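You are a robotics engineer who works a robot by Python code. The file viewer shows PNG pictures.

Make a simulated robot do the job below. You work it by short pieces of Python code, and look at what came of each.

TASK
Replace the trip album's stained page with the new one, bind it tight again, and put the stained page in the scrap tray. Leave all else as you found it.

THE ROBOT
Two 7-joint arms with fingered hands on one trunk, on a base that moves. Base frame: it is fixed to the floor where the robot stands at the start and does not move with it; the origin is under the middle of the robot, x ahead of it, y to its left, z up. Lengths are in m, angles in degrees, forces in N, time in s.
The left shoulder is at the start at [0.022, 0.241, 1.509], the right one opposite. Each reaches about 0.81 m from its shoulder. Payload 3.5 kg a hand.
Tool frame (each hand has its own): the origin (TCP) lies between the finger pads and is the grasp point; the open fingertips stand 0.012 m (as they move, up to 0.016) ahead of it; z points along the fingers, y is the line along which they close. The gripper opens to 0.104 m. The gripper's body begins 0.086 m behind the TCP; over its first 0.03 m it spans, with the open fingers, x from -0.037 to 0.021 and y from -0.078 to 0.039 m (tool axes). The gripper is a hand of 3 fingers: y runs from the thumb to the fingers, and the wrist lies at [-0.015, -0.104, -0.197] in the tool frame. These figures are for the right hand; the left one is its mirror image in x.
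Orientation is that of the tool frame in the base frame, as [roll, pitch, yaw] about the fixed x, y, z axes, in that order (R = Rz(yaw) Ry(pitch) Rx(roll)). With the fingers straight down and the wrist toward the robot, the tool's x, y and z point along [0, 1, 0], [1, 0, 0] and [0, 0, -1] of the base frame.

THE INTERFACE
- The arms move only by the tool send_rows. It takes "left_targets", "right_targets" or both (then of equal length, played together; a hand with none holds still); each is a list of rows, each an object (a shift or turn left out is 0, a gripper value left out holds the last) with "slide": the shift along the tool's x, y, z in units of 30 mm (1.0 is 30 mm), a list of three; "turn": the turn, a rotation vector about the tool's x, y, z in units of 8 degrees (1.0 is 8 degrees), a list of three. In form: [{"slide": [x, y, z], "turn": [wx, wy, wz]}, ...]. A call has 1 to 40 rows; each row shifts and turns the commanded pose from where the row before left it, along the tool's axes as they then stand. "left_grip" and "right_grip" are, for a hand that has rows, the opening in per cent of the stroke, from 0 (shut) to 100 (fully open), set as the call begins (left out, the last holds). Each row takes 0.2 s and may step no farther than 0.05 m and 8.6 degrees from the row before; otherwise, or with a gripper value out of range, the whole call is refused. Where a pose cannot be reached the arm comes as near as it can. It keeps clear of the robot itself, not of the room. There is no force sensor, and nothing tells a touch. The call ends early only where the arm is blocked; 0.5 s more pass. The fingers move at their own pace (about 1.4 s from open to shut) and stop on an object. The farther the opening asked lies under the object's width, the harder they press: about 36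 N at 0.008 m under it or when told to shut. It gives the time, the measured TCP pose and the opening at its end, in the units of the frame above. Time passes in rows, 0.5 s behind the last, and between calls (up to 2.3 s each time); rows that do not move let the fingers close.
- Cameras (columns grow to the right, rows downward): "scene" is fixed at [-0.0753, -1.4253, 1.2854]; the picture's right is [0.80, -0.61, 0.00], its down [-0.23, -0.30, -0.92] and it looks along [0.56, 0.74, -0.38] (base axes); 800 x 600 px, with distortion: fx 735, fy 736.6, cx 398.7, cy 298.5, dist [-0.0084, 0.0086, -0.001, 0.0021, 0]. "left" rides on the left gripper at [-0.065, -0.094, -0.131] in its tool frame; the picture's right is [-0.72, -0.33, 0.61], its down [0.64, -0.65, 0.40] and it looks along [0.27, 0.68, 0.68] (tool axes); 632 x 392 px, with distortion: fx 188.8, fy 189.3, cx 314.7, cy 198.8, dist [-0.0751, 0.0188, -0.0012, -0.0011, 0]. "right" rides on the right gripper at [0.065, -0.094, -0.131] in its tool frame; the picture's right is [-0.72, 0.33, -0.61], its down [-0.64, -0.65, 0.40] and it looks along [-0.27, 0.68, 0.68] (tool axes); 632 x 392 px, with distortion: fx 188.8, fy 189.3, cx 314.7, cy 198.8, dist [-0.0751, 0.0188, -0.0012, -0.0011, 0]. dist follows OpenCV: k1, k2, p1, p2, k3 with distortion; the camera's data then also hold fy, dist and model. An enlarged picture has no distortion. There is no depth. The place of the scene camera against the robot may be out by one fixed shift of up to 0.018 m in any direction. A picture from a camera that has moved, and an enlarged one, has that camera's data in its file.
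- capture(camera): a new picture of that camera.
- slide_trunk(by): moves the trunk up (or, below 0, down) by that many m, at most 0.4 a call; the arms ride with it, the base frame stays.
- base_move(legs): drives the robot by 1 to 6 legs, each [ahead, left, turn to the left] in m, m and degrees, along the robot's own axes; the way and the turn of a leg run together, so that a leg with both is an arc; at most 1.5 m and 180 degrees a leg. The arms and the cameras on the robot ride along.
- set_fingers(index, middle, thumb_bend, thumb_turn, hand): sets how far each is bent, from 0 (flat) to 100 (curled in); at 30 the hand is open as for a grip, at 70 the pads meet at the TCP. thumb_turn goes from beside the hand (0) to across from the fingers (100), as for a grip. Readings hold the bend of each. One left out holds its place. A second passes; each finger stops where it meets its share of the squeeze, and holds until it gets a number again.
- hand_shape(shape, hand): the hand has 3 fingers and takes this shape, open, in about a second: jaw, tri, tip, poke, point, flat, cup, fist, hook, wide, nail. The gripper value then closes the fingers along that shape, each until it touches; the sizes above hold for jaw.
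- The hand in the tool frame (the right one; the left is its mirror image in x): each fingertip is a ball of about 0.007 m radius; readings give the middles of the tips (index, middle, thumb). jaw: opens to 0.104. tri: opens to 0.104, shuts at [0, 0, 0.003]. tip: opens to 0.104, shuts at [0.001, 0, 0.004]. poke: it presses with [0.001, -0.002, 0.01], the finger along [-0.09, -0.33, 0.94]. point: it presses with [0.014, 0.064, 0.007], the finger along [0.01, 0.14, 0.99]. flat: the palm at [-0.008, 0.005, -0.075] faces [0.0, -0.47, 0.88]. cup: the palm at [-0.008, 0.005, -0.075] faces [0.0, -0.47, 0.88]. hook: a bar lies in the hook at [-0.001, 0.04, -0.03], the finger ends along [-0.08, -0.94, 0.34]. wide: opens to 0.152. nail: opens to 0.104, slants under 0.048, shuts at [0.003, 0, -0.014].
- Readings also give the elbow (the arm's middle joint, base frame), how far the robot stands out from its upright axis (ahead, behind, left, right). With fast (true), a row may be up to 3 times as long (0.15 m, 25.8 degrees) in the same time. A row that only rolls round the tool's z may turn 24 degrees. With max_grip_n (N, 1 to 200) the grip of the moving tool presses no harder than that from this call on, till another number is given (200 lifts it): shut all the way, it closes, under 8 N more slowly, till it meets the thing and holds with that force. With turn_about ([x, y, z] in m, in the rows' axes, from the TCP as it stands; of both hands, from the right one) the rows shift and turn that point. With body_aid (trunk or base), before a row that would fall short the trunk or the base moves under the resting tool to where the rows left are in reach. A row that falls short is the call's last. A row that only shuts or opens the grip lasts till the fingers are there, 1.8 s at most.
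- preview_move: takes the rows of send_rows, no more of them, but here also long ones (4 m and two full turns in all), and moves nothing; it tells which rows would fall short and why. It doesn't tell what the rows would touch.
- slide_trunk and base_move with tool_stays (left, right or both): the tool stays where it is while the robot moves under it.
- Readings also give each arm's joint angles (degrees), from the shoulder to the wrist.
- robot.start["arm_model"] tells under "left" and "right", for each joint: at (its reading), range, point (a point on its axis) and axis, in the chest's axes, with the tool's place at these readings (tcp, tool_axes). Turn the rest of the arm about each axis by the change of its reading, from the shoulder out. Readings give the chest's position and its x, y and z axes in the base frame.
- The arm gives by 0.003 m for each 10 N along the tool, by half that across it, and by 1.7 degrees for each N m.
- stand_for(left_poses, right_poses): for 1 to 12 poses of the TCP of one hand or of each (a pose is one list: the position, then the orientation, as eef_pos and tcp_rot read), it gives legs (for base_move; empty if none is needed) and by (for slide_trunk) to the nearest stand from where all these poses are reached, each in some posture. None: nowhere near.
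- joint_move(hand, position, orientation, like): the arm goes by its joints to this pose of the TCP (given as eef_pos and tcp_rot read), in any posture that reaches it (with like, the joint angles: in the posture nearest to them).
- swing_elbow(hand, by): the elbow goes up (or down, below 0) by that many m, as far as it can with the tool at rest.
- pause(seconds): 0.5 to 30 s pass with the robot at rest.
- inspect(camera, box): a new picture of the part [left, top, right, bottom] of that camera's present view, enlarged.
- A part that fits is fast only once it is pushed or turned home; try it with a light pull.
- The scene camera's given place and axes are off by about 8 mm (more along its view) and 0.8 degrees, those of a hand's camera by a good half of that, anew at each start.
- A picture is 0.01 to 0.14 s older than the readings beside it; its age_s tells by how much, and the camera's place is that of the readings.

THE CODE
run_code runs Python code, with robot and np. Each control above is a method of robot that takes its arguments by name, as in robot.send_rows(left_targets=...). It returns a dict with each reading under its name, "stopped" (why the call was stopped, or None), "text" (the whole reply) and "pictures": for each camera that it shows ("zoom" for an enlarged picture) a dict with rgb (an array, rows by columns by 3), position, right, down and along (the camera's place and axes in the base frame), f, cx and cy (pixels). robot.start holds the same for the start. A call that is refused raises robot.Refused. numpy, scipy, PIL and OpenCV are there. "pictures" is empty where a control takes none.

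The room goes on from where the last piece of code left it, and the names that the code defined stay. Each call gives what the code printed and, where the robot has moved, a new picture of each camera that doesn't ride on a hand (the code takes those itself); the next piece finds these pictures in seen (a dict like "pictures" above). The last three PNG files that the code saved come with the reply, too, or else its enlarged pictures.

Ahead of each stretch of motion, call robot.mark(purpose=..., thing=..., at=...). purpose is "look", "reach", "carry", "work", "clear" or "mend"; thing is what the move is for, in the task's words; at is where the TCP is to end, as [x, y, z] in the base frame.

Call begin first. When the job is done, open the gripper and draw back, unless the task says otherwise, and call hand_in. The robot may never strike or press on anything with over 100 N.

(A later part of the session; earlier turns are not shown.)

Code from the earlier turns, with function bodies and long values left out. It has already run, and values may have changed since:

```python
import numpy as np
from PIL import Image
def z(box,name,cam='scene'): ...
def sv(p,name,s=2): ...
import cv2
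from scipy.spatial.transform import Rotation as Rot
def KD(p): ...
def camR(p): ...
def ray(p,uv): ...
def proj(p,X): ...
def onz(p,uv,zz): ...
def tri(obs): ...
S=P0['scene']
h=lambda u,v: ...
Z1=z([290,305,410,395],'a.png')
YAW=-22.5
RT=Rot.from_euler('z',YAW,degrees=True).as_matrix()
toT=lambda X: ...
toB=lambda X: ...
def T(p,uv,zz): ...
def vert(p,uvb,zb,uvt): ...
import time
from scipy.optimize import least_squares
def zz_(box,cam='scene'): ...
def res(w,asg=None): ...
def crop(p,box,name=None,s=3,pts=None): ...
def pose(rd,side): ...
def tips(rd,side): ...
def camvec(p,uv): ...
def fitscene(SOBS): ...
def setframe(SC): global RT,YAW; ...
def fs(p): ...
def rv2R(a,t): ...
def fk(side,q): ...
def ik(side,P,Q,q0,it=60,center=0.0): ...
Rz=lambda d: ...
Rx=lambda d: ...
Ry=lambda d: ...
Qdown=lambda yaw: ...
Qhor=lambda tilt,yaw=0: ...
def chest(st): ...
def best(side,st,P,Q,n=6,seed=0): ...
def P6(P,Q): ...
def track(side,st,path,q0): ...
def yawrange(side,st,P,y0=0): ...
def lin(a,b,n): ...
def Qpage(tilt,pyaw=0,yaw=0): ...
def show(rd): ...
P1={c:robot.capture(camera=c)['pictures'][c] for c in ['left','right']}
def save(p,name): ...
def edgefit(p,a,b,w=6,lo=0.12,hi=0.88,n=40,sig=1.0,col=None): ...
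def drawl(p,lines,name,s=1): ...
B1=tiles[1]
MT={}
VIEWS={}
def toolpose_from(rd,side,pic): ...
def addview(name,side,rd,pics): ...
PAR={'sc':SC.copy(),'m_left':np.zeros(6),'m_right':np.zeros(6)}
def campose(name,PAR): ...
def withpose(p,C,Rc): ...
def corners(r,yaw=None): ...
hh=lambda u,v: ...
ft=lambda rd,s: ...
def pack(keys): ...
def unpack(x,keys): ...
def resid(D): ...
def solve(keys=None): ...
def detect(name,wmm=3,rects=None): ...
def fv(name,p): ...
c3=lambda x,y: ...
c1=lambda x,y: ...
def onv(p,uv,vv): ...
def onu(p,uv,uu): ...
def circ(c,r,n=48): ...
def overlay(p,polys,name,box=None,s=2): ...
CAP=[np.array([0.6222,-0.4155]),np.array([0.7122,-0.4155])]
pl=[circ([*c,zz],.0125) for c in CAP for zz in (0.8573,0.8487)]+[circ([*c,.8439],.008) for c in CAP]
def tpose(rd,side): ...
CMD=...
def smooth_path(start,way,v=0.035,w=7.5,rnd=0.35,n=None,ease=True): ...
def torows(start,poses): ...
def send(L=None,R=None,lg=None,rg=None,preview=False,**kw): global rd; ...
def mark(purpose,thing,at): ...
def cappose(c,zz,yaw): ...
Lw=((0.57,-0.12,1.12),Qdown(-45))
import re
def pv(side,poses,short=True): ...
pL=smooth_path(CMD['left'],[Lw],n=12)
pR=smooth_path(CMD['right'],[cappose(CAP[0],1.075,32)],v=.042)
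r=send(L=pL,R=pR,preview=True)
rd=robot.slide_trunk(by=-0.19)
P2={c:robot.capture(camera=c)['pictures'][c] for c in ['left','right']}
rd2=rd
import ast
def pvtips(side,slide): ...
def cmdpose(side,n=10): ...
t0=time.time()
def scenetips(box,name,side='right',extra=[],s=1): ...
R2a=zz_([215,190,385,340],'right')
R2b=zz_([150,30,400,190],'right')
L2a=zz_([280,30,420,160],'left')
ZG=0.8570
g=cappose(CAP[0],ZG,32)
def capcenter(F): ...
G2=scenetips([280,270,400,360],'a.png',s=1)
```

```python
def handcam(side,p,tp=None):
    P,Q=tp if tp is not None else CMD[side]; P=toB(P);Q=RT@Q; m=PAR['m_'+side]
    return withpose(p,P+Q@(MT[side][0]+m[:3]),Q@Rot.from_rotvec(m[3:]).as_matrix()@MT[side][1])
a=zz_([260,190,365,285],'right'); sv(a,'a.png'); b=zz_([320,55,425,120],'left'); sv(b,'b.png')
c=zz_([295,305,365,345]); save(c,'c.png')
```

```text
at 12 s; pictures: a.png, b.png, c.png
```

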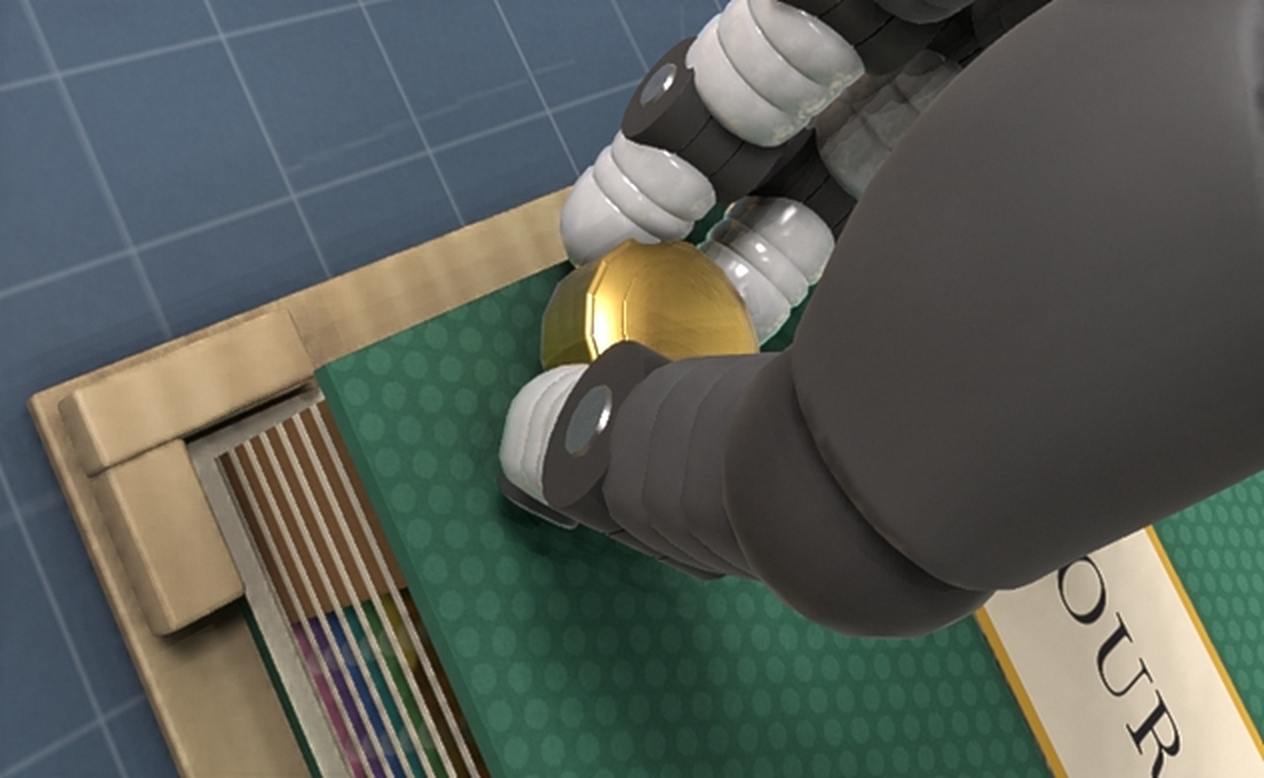

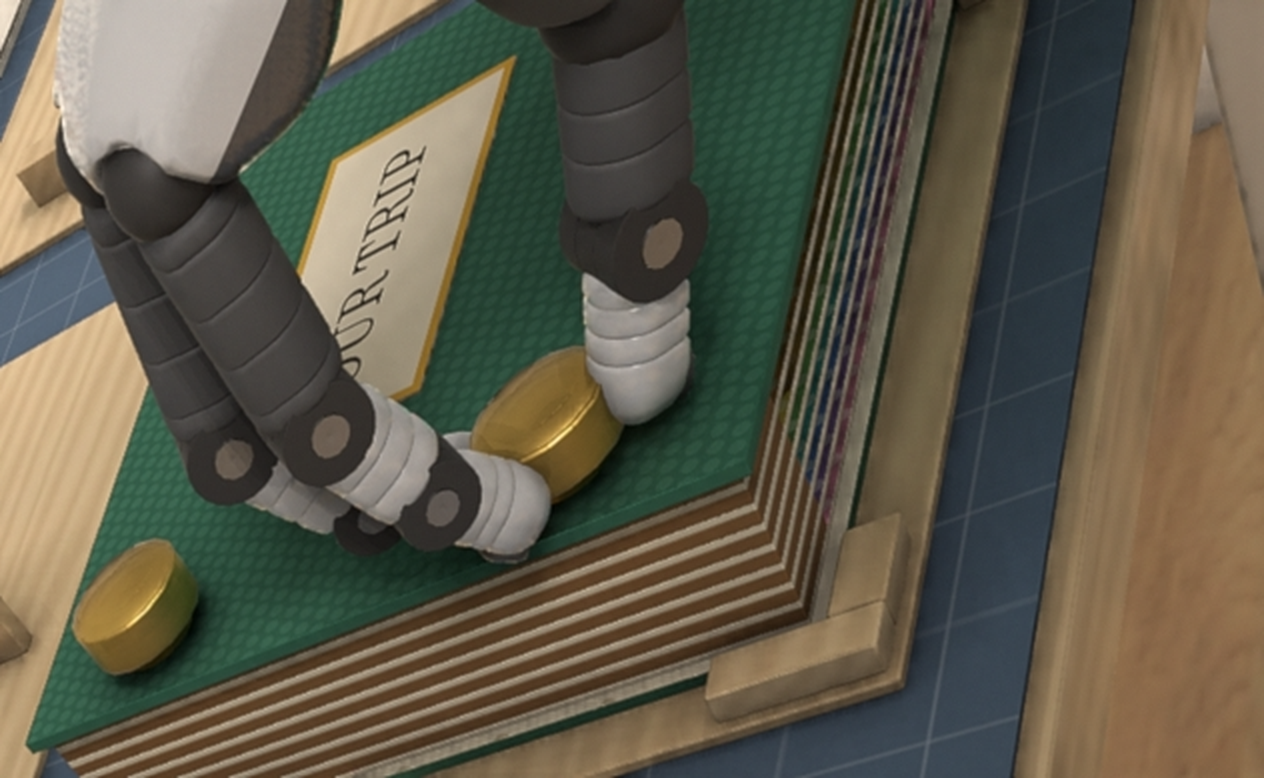

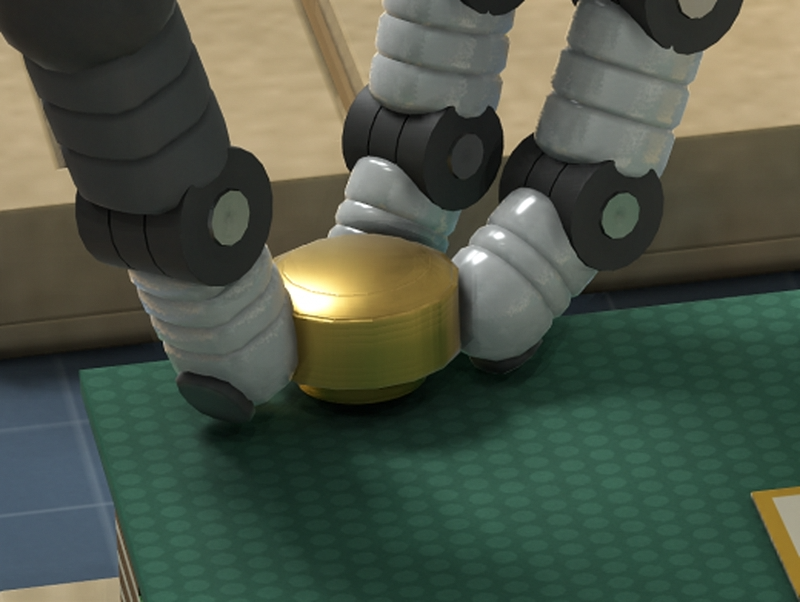

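```python
def roll(c,z0,y0,y1,step=20,pitch=0.0,ease=True):
    n=int(np.ceil(abs(y1-y0)/step))+(1 if ease else 0); wt=np.ones(n)
    if ease and n>=3: wt[0]=wt[-1]=.5
    f=np.cumsum(wt)/wt.sum()
    return [cappose(c,z0+pitch*(y1-y0)*t/360,y0+(y1-y0)*t) for t in f]
CB=[260,190,365,285]
a0=a
mark('work','near screw cap',cappose(CAP[0],ZG,88)[0])
send(R=roll(CAP[0],ZG,32,88,step=12))
print(ft(rd,'right'),rd['right_bend'])
a=zz_(CB,'right'); im=Image.new('RGB',(1200,600)); im.paste(crop(a0,(230,80,430,280),s=3),(0,0)); im.paste(crop(a,(230,80,430,280),s=3),(600,0)); im.save('a.png')
c=zz_([290,305,410,395]); overlay(fs(c),pl+[corners(PAR['cover'],YAW)[[0,1,2,3,0]]],'b.png',s=1)
b=zz_([320,55,425,120],'left'); sv(b,'c.png')
```

```text
right t 13.8 at [ 0.614  -0.4142  0.8589] err mm [-5.7  2.2  1.9] deg [0.3 0.6 0. ] w 0.0078 q [-0.6, 43.5, -39.2, 122.4, 45.0, -54.4, -25.1]
[[ 0.0061  0.0031  0.0015]
 [-0.0115  0.0123  0.0035]
 [ 0.008  -0.0054 -0.0003]] [71.0, 65.0, 67.0, 98.0]
at 14 s; pictures: scene, a.png, b.png, c.png
```

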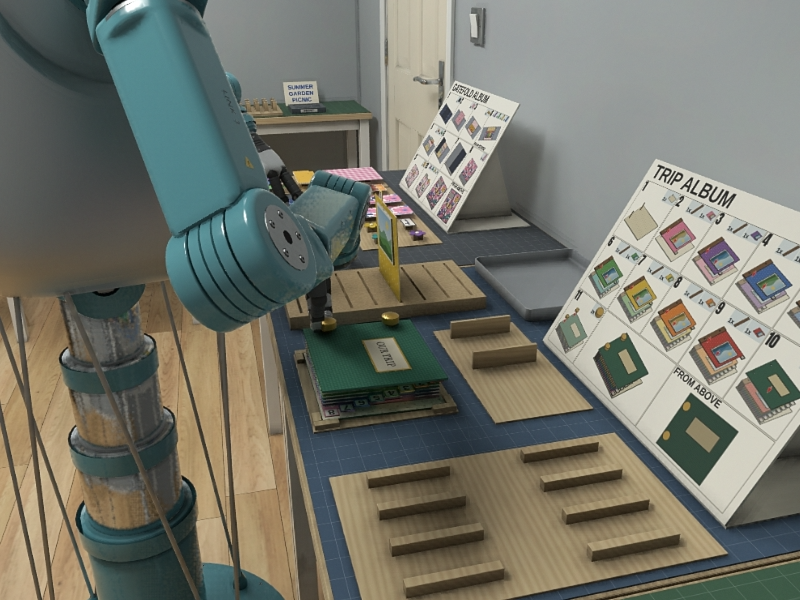

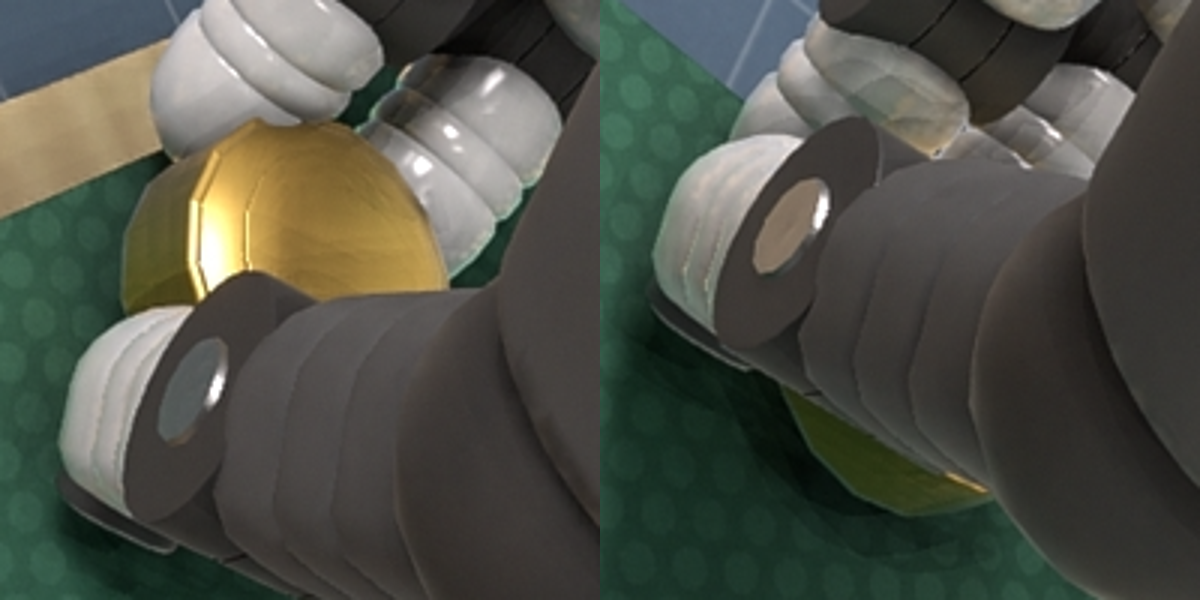

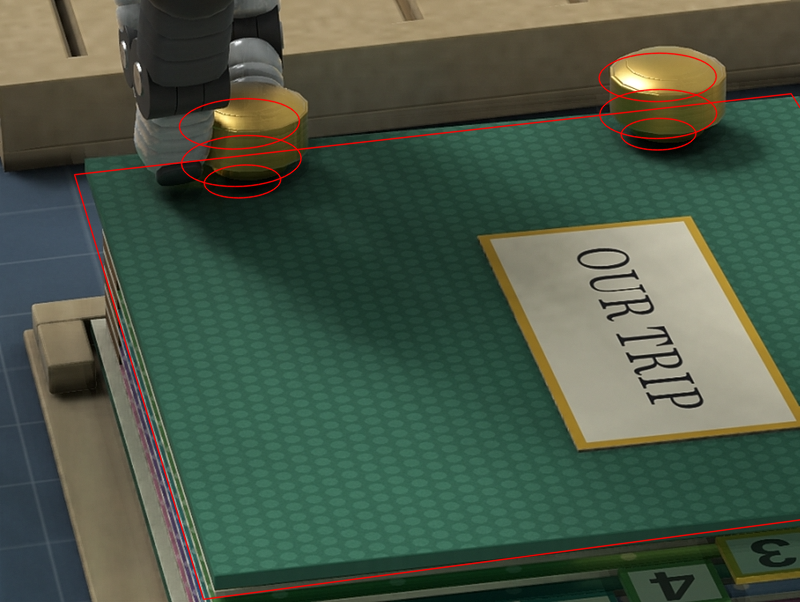

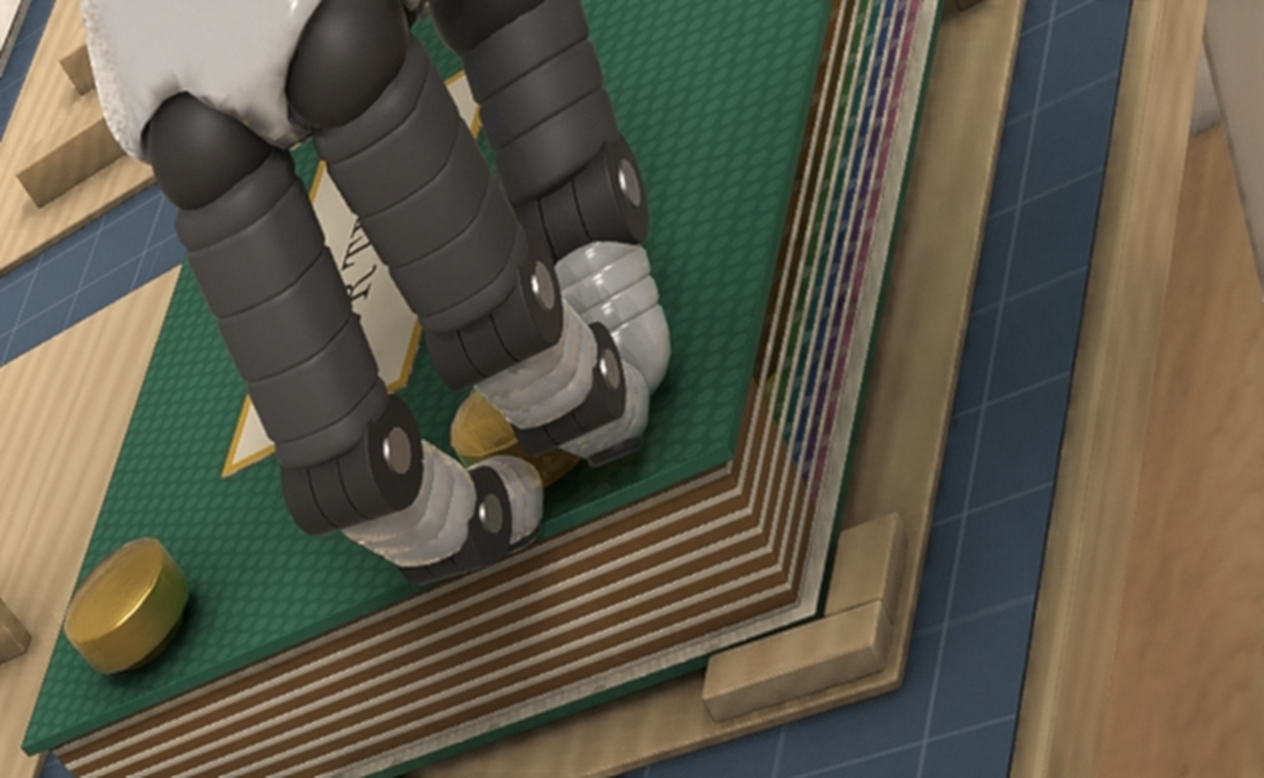

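```python
mark('mend','near screw cap',CMD['right'][0])
send(R=[CMD['right']],rg=38)
print(ft(rd,'right'),rd['right_bend'])
c=zz_([290,305,410,395]); overlay(fs(c),pl+[corners(PAR['cover'],YAW)[[0,1,2,3,0]]],'a.png',s=1)
im=Image.new('RGB',(1760,680)); im.paste(crop(Z1,(140,60,360,230),s=4),(0,0)); im.paste(crop(c,(140,60,360,230),s=4),(880,0)); im.save('b.png')
a=zz_(CB,'right'); overlay(handcam('right',a),pl+[corners(PAR['cover'],YAW)[[0,1,2,3,0]]],'c.png')
```

```text
right t 14.9 at [ 0.6205 -0.4169  0.8574] err mm [ 0.9 -0.5  0.4] deg [ 0.1  0.2 -0.3] w 0.0412 q [-0.2, 43.7, -39.0, 122.0, 45.0, -54.4, -25.3]
[[ 0.0051  0.027   0.0038]
 [-0.011   0.0268  0.0042]
 [-0.0009 -0.0285  0.0029]] [54.0, 55.0, 54.0, 100.0]
at 15 s; pictures: scene, a.png, b.png, c.png
```

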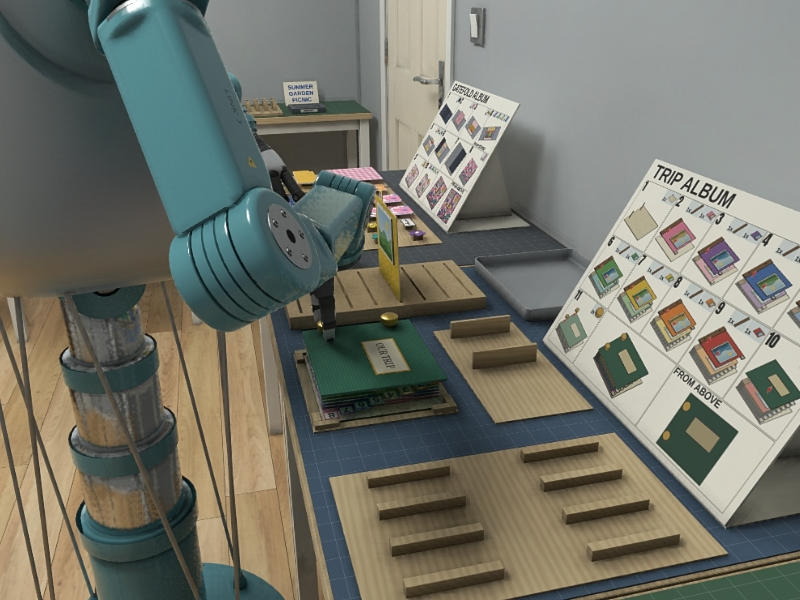

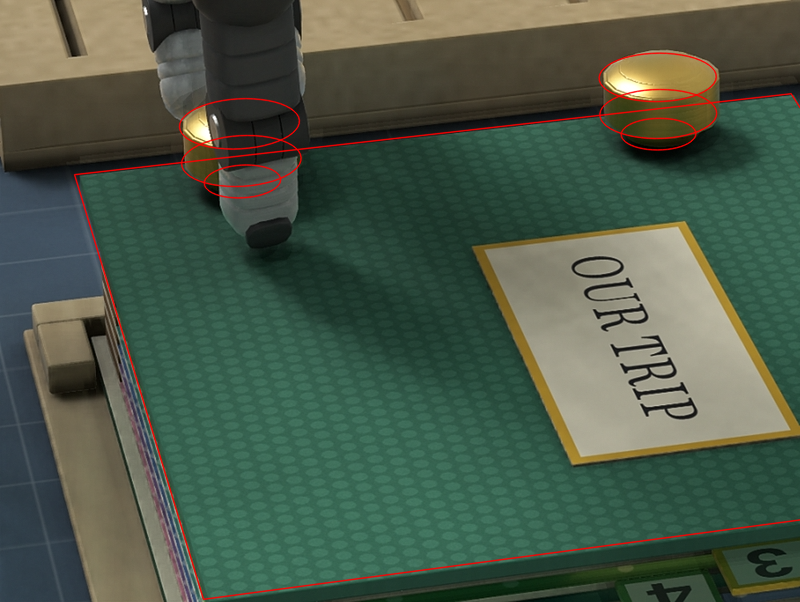

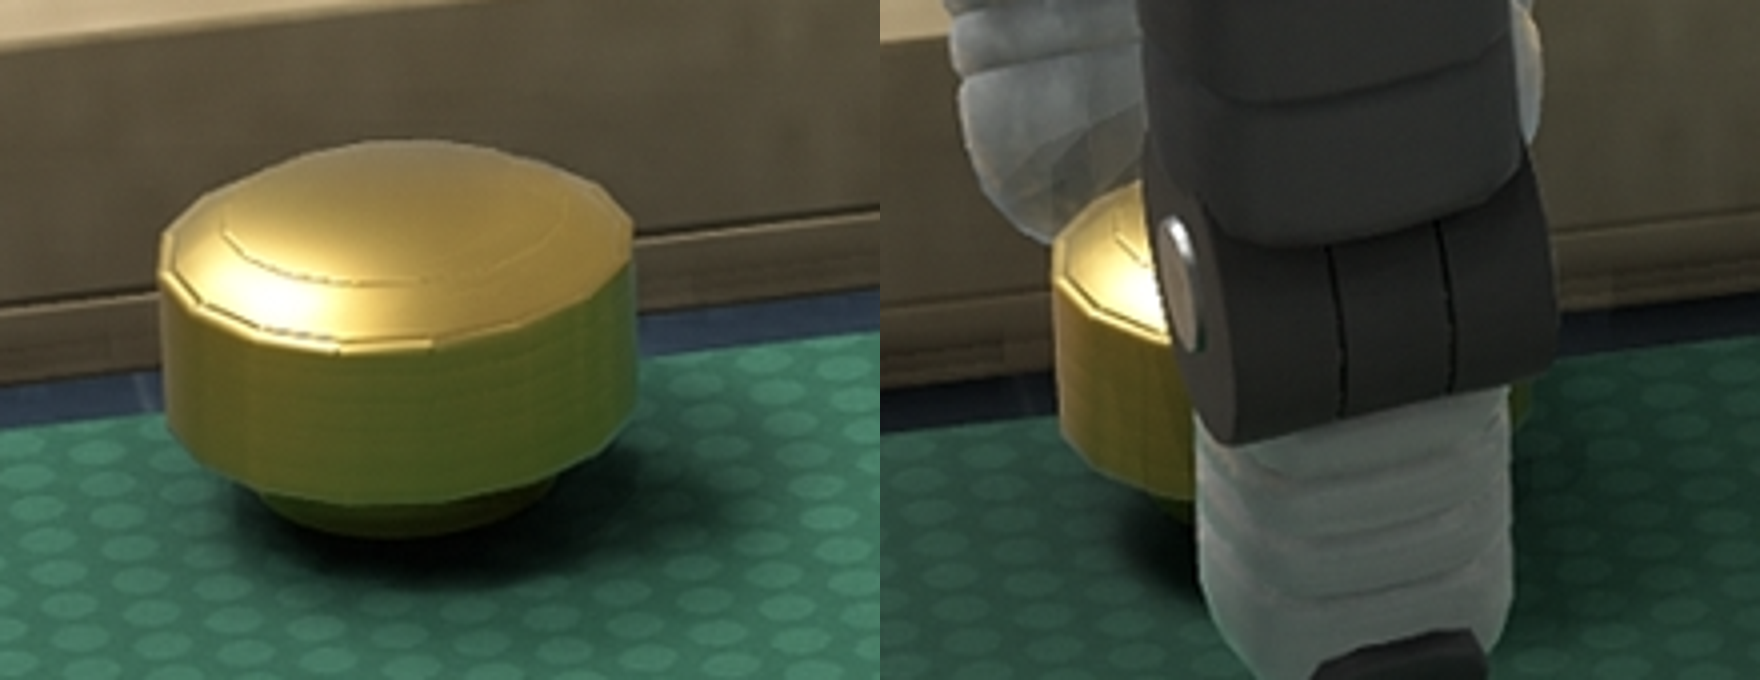

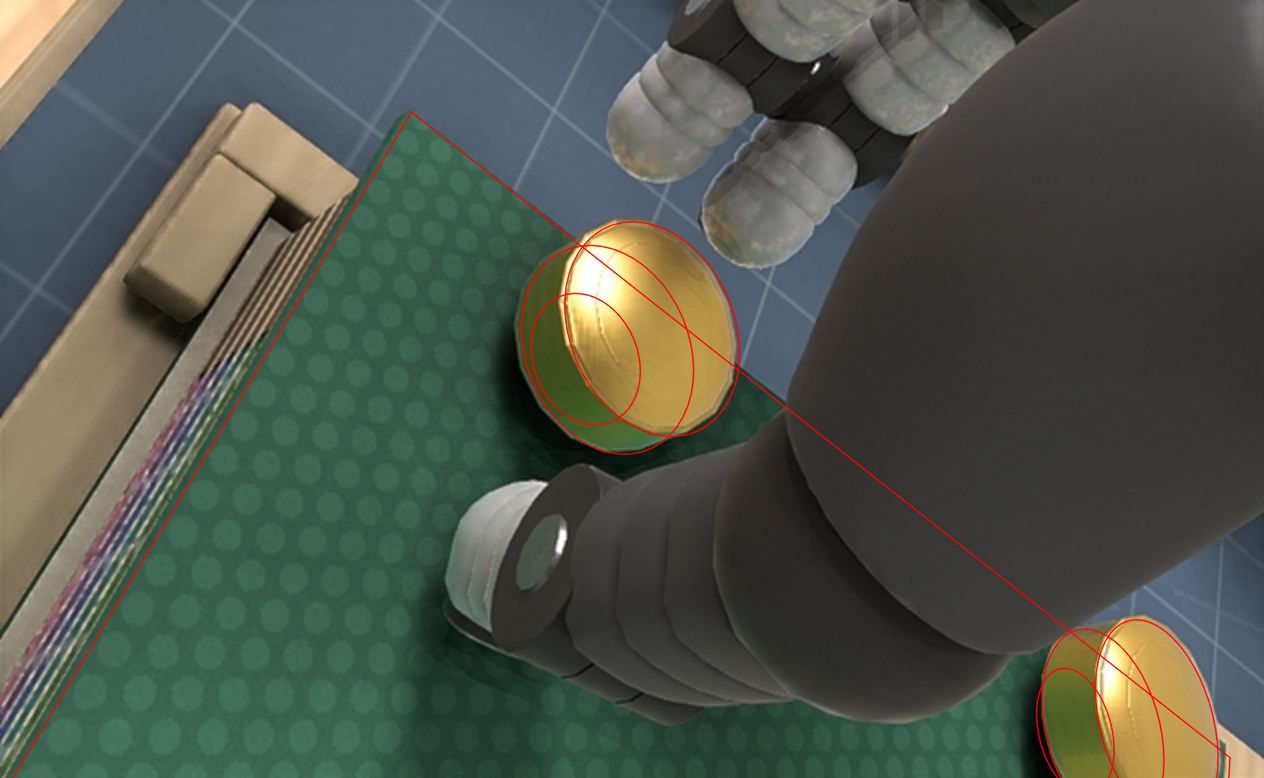

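```python
tp=cappose(CAP[0],ZG,32); q=handcam('right',a0,tp)
def ball(X,r_,C):
    d=(X-C)/np.linalg.norm(X-C); a=np.cross(d,[0,0,1]);a/=np.linalg.norm(a);b=np.cross(d,a); t=np.linspace(0,2*np.pi,33)
    return X+r_*(np.outer(np.cos(t),a)+np.outer(np.sin(t),b))
F=np.array([[0.0058,0.0109,0.0041],[-0.0113,0.0151,0.0043],[-0.0002,-0.016,0.0028]])
W=toB(tp[0]+F@tp[1].T)
overlay(q,[ball(X,.007,q['position']) for X in W]+pl[:2],'a.png',(200,60,460,300),4)
for uv in [(606,222),(748,300),(552,432)]:
    print(tp[1].T@(T(q,hh(*uv),0.8532)-tp[0]))
for uv in [(396,368),(224,386)]:
    print(tp[1].T@(T(fs(G2),uv,0.8532)-tp[0]))
q=handcam('right',a); W=toB(CMD['right'][0]+ft(rd,'right')@CMD['right'][1].T)
overlay(q,[ball(X,.007,q['position']) for X in W]+pl[:2],'b.png',(200,20,460,360),3)
```

```text
[0.0068 0.0112 0.0038]
[-0.0149  0.0164  0.0038]
[ 0.0017 -0.0156  0.0038]
[-0.0144  0.0155  0.0038]
[ 0.0053 -0.0149  0.0038]
at 15 s; pictures: a.png, b.png
```

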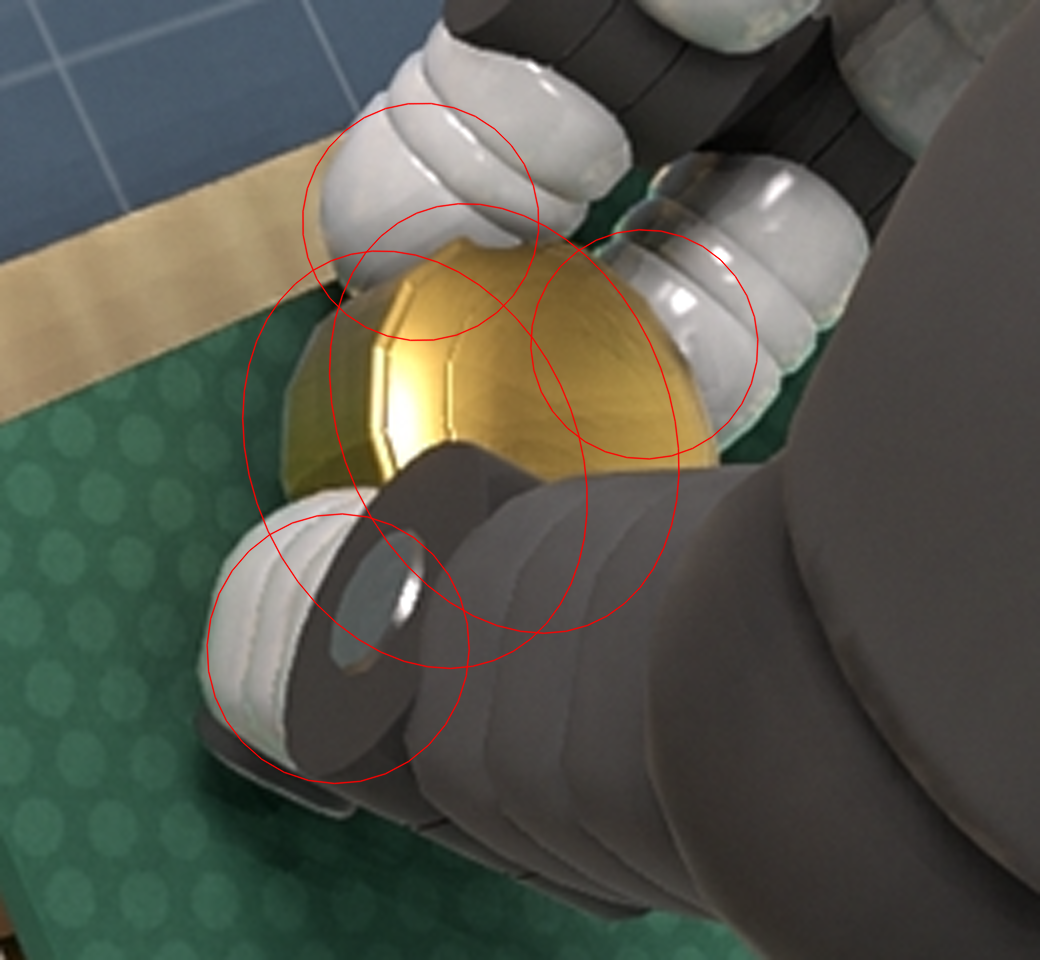

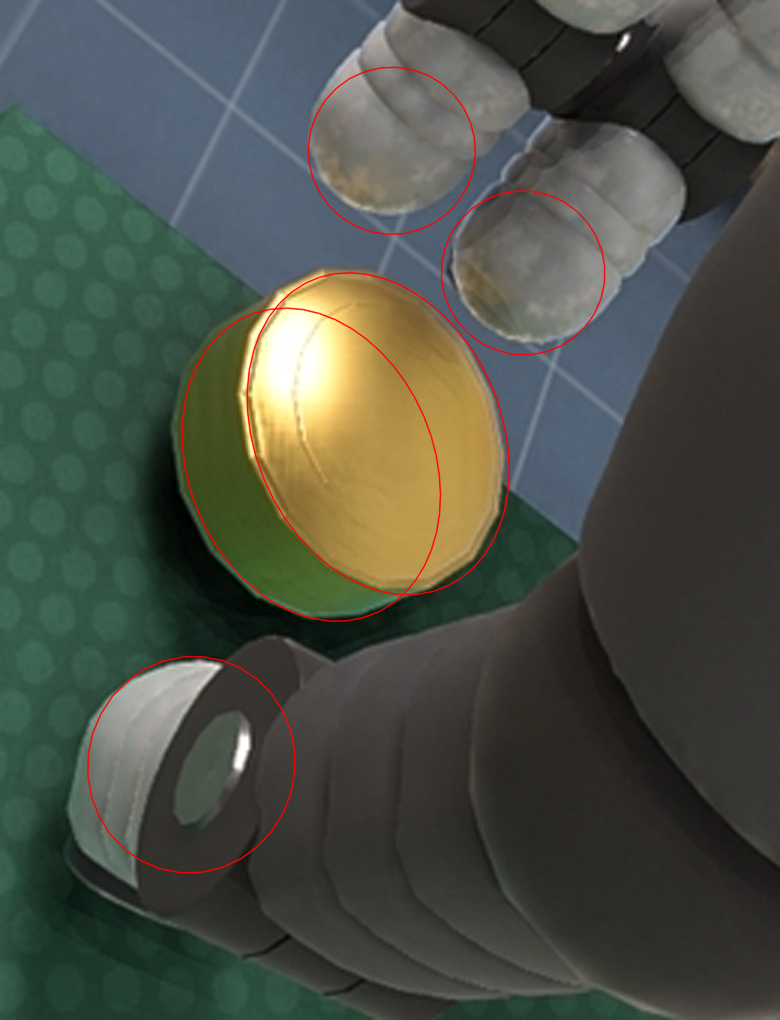

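```python
# rectify the instruction board
f_=fs(S)
bl=onz(f_,(544,340),0.803); br=onz(f_,(726,521),0.803)
tl_,e=tri([(f_,(655,159)),(fv('R1',P1['right']),h(628,-8))]); 
tr_=None
print(toT(bl),toT(br),toT(tl_),e)
tl_=toB(onv(f_,(655,159),toT(bl)[1])); print(toT(tl_))
ex=(br-bl);Wd=np.linalg.norm(ex);ex/=Wd; ey=tl_-bl;Hd=np.linalg.norm(ey);ey/=Hd
def rect(p,x0,x1,y0,y1,ppm):
    xs=np.arange(x0,x1,1/ppm);ys=np.arange(y1,y0,-1/ppm); X=bl+xs[None,:,None]*ex+ys[:,None,None]*ey
    uv=proj(p,X.reshape(-1,3)).reshape(len(ys),len(xs),2).astype(np.float32)
    return cv2.remap(p['rgb'],uv[...,0],uv[...,1],cv2.INTER_CUBIC)
print(Wd,Hd)
Image.fromarray(rect(fs(zz_([535,285,668,385])),0,0.1,0,0.11,7000)).save('a.png')
Image.fromarray(rect(fs(zz_([600,175,733,275])),0,0.18,0.19,0.31,6000)).save('b.png')
Image.fromarray(rect(fs(zz_([635,360,768,500])),0.24,0.42,0,0.11,6000)).save('c.png')
```

```text
[ 0.9424 -0.4419  0.803 ] [ 0.9459 -0.8581  0.803 ] [ 1.1133 -0.4081  1.0425] [0.0123, 0.0123]
[ 1.0894 -0.4419  1.0637]
0.4162579688049602 0.29921927584789737
at 15 s; pictures: a.png, b.png, c.png
```

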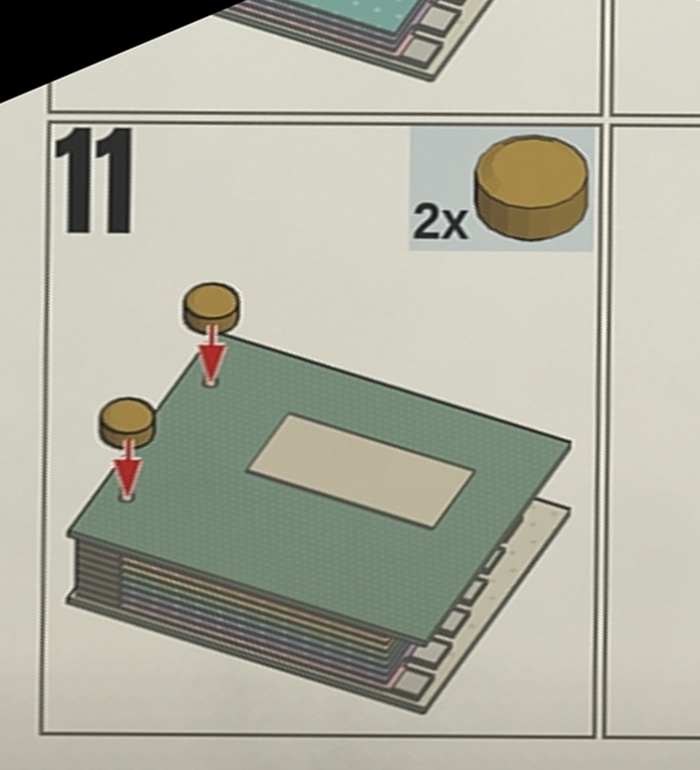

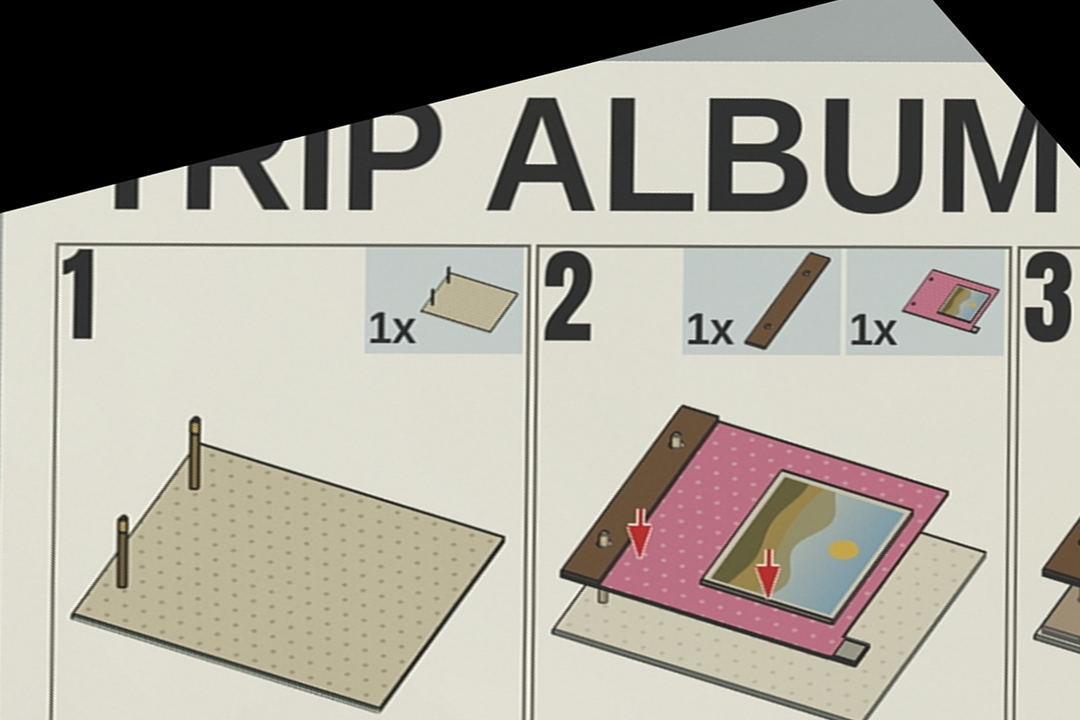

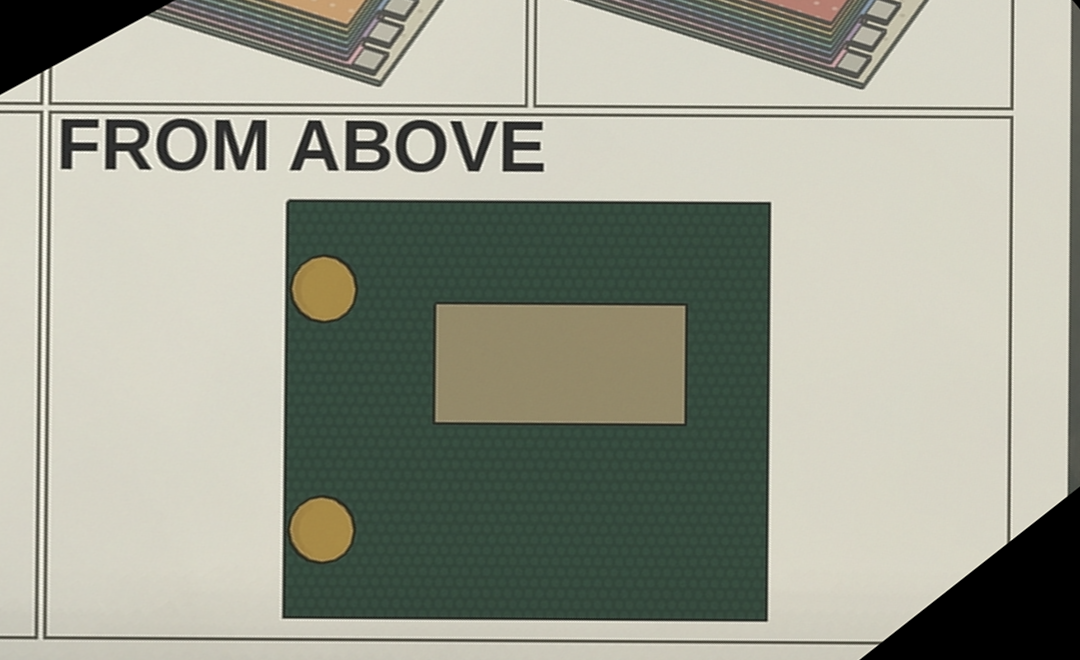

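```python
LAB0=PAR['label'].copy(); COV0=np.array([0.589,0.745,-0.585,-0.403,0.8439,0.0])
ALB0=np.array([0.667,-0.4155,0.8439])  # between the posts, on the cover
def rigid(X,x,o=ALB0): return (X-o)@Rot.from_rotvec(np.radians(x[3:6])).as_matrix().T+o+x[:3]
def fit_edges(pics,edges,x0,free,wmm=(2,1),o=ALB0,prior=None,draw=None):
    """edges: (a,b,inner point,colour weights) in the table frame; rigid pose x=(t,rotvec deg)"""
    x=np.array(x0,float)
    for w_ in wmm:
        obs=[];ls=[]
        for q in pics:
            C=q['position'];Rc=camR(q);l_=[]
            for a,b,inn,col in edges:
                W=toB(rigid(np.array([a,b,inn]),x,o))
                if ((W-C)@Rc[:,2]).min()<.03: continue
                uv=proj(q,W); d=uv[1]-uv[0]
                if np.linalg.norm(d)<12: continue
                sgn=np.sign((uv[2]-uv[0])@np.array([-d[1],d[0]]))
                e=edgefit(q,uv[0],uv[1],w=max(2,w_*1e-3*q['f']/np.linalg.norm(W[0]-C)),col=sgn*np.array(col))
                if e is None or e[1]<.6: continue
                l_.append(e[0])
                for pt in e[0]: obs.append((a,b,C,Rc@camvec(q,pt)))
            ls.append(l_)
        A=np.array([o_[0] for o_ in obs]);B=np.array([o_[1] for o_ in obs]);Cs=np.array([o_[2] for o_ in obs]);D=np.array([o_[3] for o_ in obs])
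        def f(y):
            xx=x.copy();xx[free]=y; a=toB(rigid(A,xx,o));b=toB(rigid(B,xx,o)); n=np.cross(b-a,D); n/=np.linalg.norm(n,axis=1)[:,None]
            r=((a-Cs)*n).sum(1)*1e3
            return r if prior is None else np.r_[r,((xx-np.array(x0))/prior)[free]*0.15]
        s=least_squares(f,x[free],loss='cauchy',f_scale=.2,x_scale='jac'); x[free]=s.x
    if draw:
        for q,l_,n in zip(pics,ls,draw): drawl(q,l_,n,1 if q['rgb'].shape[1]>700 else 2)
    return x,np.median(np.abs(s.fun)).round(3),len(obs)
def rectedges(r,col,which=(0,1,2,3),nseg=1):
    X=corners(r);c=X.mean(0);E=[]
    for i in which:
        a,b=X[i],X[(i+1)%4]
        for k in range(nseg): E.append((a+(b-a)*k/nseg,a+(b-a)*(k+1)/nseg,(a+b)/2*.95+c*.05,col))
    return E
ELAB=rectedges(LAB0,(1,0,-.3),nseg=2); ECOV=rectedges(COV0,(-.5,1,-.8),(1,2),3)
xref=fit_edges([fs(B1)],ELAB+ECOV,np.zeros(6),[0,1,5]); print(xref)
def album(): 
    x,e,n=fit_edges([fs(zz_([260,310,460,460]))],ELAB+ECOV,np.zeros(6),[0,1,5]); x=x-xref[0]; print('album shift',(x[:2]*1e3).round(2),'mm',x[5].round(2),'deg',e,n); return x
CAP0=[c.copy() for c in CAP]
def upd():
    global CAP
    x=album(); CAP=[rigid(np.array([*c,0.8439]),x)[:2] for c in CAP0]; print(CAP); return x
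upd()
OFF=np.array([-0.0008,0.001,0])
g=cappose(CAP[0],ZG,88)
mark('reach','near screw cap',g[0])
send(R=[g],rg=18)
print(ft(rd,'right'),rd['right_bend'],capcenter(ft(rd,'right')))
album()
a0=zz_(CB,'right'); capl=lambda:[circ([*c,zz],.0125) for c in CAP for zz in (0.8573,0.8487)]
overlay(handcam('right',a0),capl(),'a.png'); sv(zz_([320,55,425,120],'left'),'b.png')
```

```text
(array([-0.0001,  0.0001,  0.    ,  0.    ,  0.    ,  0.0132]), np.float64(0.052), 22)
album shift [ 0.59 -0.59] mm -0.0 deg 0.054 24
[array([ 0.6228, -0.4161]), array([ 0.7128, -0.4161])]
right t 15.6 at [ 0.6216 -0.4171  0.8569] err mm [-0.4 -0.1 -0.1] deg [ 0.1  0.2 -0.3] w 0.0286 q [-0.1, 43.7, -39.0, 121.7, 45.3, -54.3, -25.5]
[[ 0.0057  0.0167  0.0041]
 [-0.0107  0.0193  0.0029]
 [ 0.0008 -0.0185  0.0026]] [63.0, 61.0, 60.0, 100.0] [-0.0052  0.001   0.0121]
album shift [ 0.6  -0.58] mm -0.01 deg 0.055 24
at 16 s; pictures: scene, a.png, b.png
```

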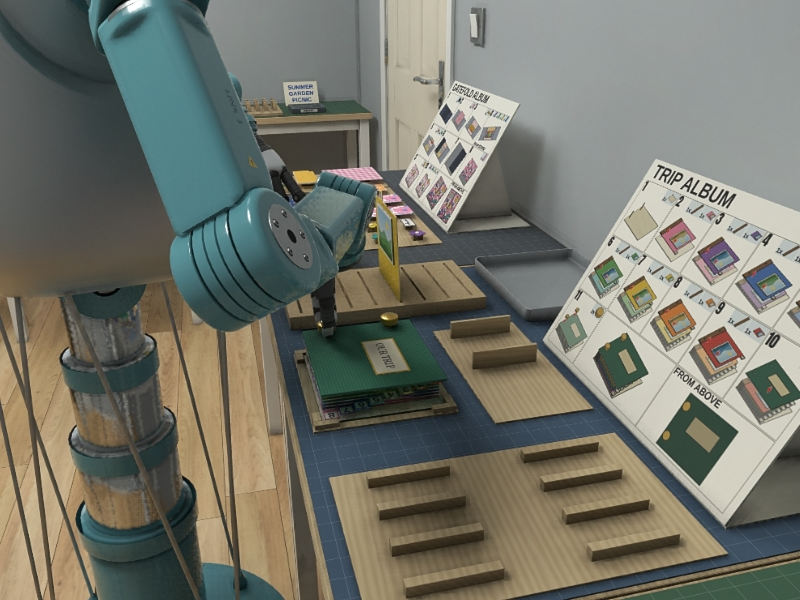

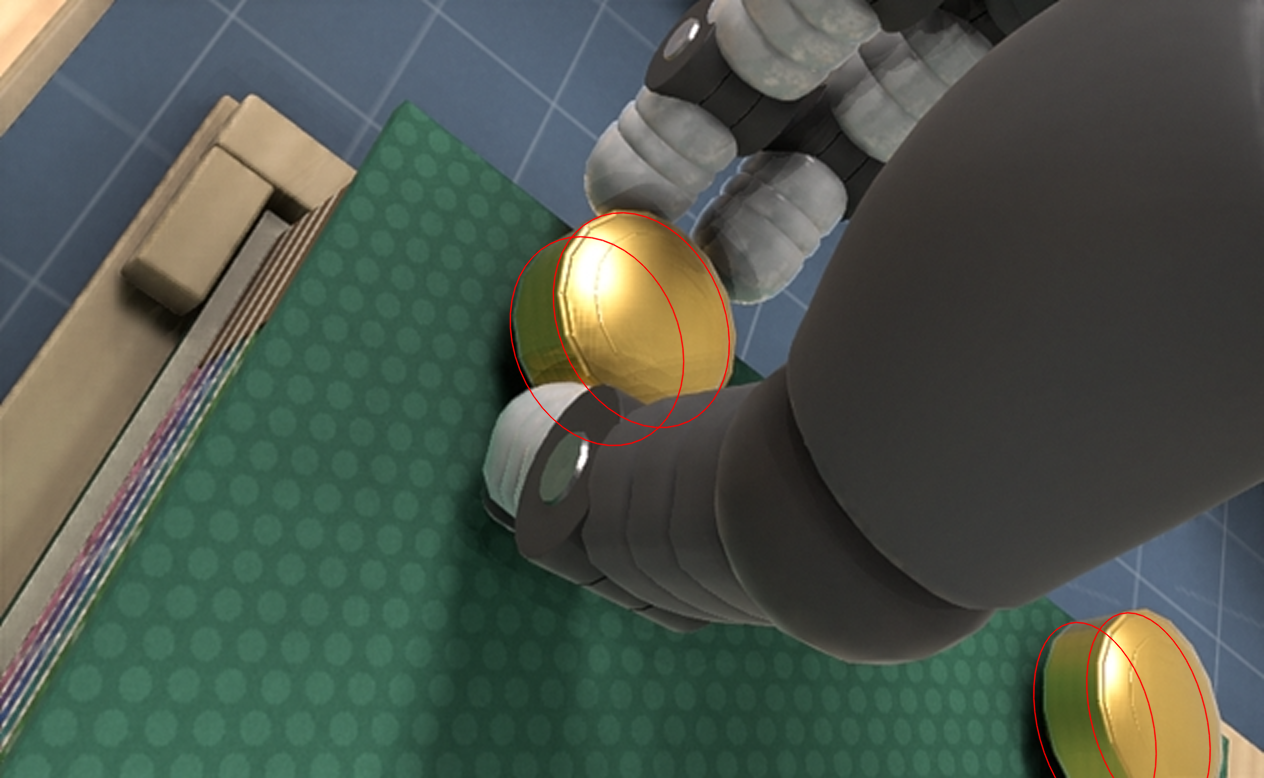

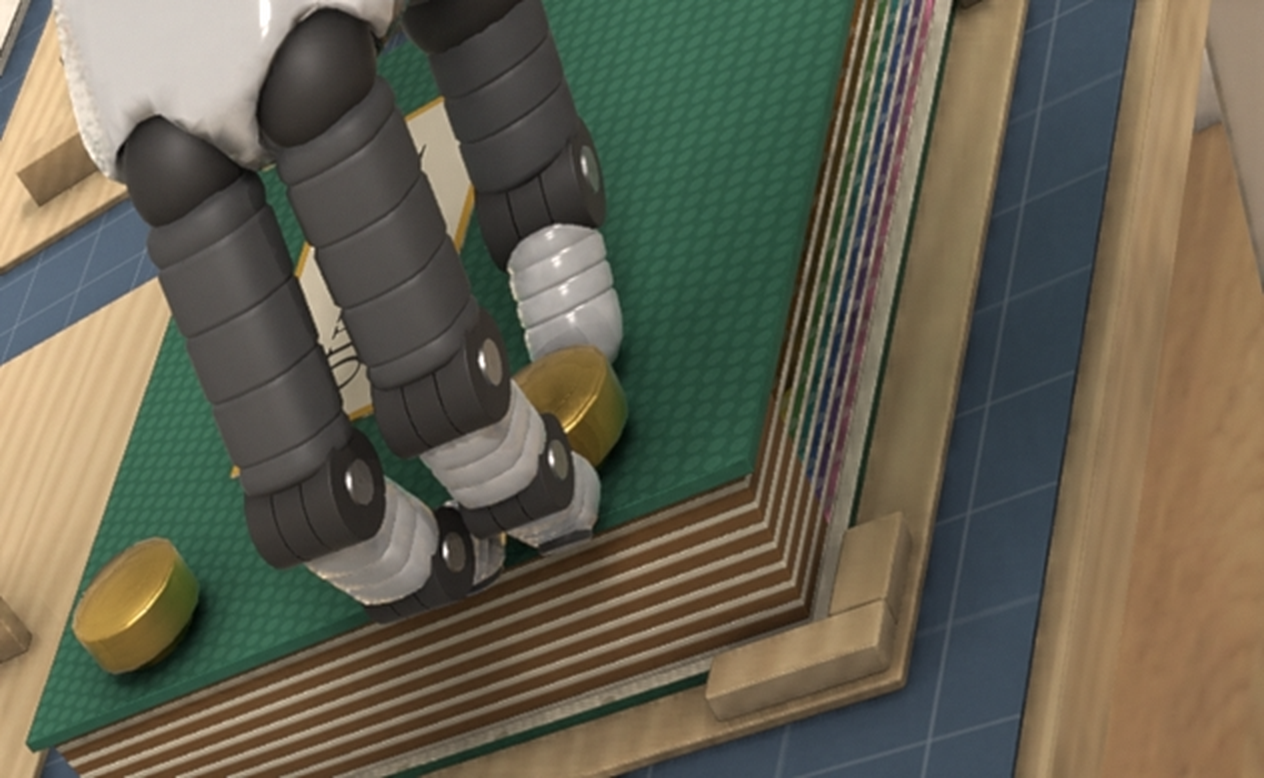

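```python
r=robot.capture(camera='right'); print(r['text'][:900]); print(r.keys())
a0=zz_(CB,'right'); overlay(handcam('right',a0),capl(),'a.png'); album()
```

```text
taken
dict_keys(['stopped', 'text', 'taken', 'pictures'])
album shift [ 0.58 -0.55] mm 0.0 deg 0.053 26
at 16 s; pictures: a.png
```

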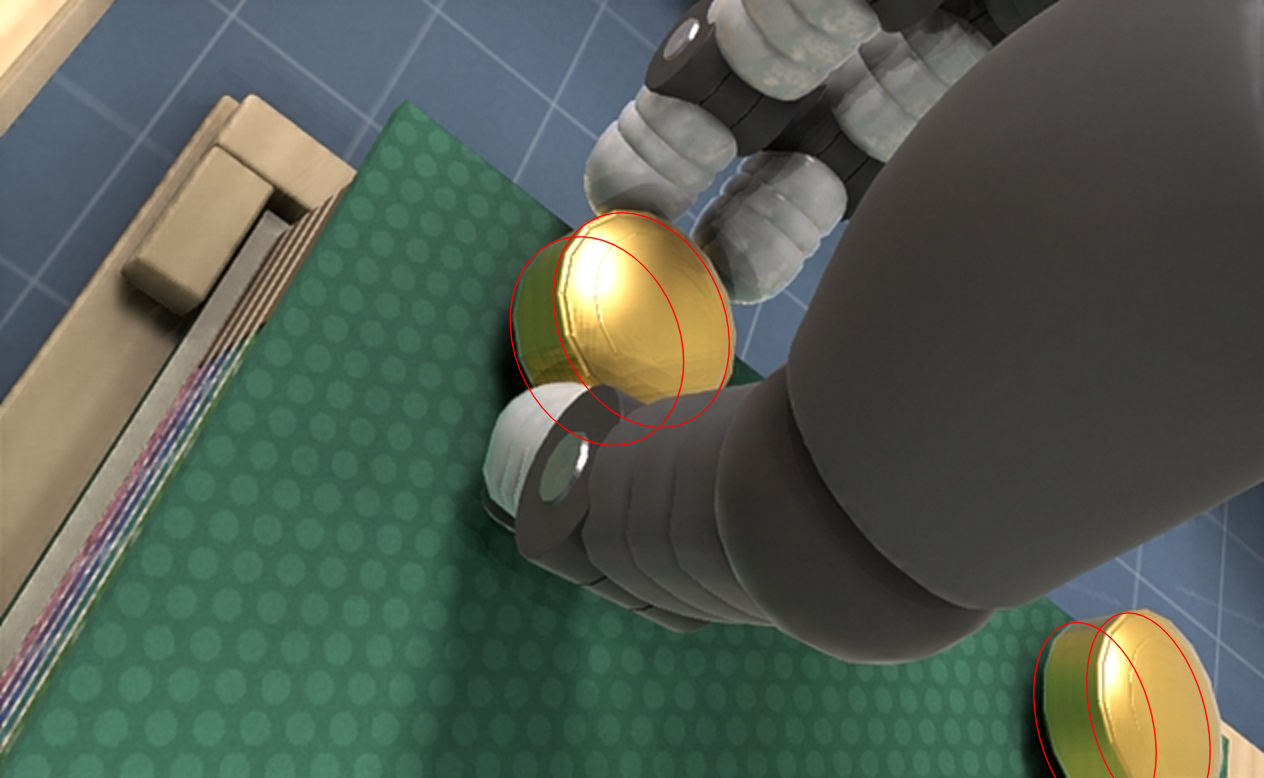

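```python
def pair(p1,p2,box,name,s=4):
    A=crop(p1,box,s=s);B=crop(p2,box,s=s); im=Image.new('RGB',(A.width*2,A.height)); im.paste(A,(0,0)); im.paste(B,(A.width,0)); im.save(name)
CZ=[270,200,345,255]; a0=zz_(CZ,'right'); s0=zz_([290,305,410,395])
mark('work','near screw cap',cappose(CAP[0],ZG,122)[0])
send(R=[CMD['right']]+roll(CAP[0],ZG,88,122,step=9))
print(ft(rd,'right'),rd['right_bend'],capcenter(ft(rd,'right')))
album()
a=zz_(CZ,'right'); pair(a0,a,(200,60,500,380),'a.png',3); s1=zz_([290,305,410,395]); pair(s0,s1,(140,60,360,230),'b.png'); sv(zz_([320,55,425,120],'left'),'c.png')
```

```text
right t 17.4 at [ 0.6217 -0.4172  0.8573] err mm [-0.9  0.2  0.3] deg [-0.1  0.1  0. ] w 0.0201 q [17.3, 43.6, -49.7, 111.6, 70.4, -65.6, -61.3]
[[ 0.0077  0.0156  0.0043]
 [-0.0111  0.0159  0.0032]
 [ 0.0014 -0.0157  0.0016]] [63.0, 64.0, 62.0, 100.0] [-0.0019  0.002   0.0097]
album shift [ 0.59 -0.18] mm -0.15 deg 0.052 22
at 17 s; pictures: scene, a.png, b.png, c.png
```

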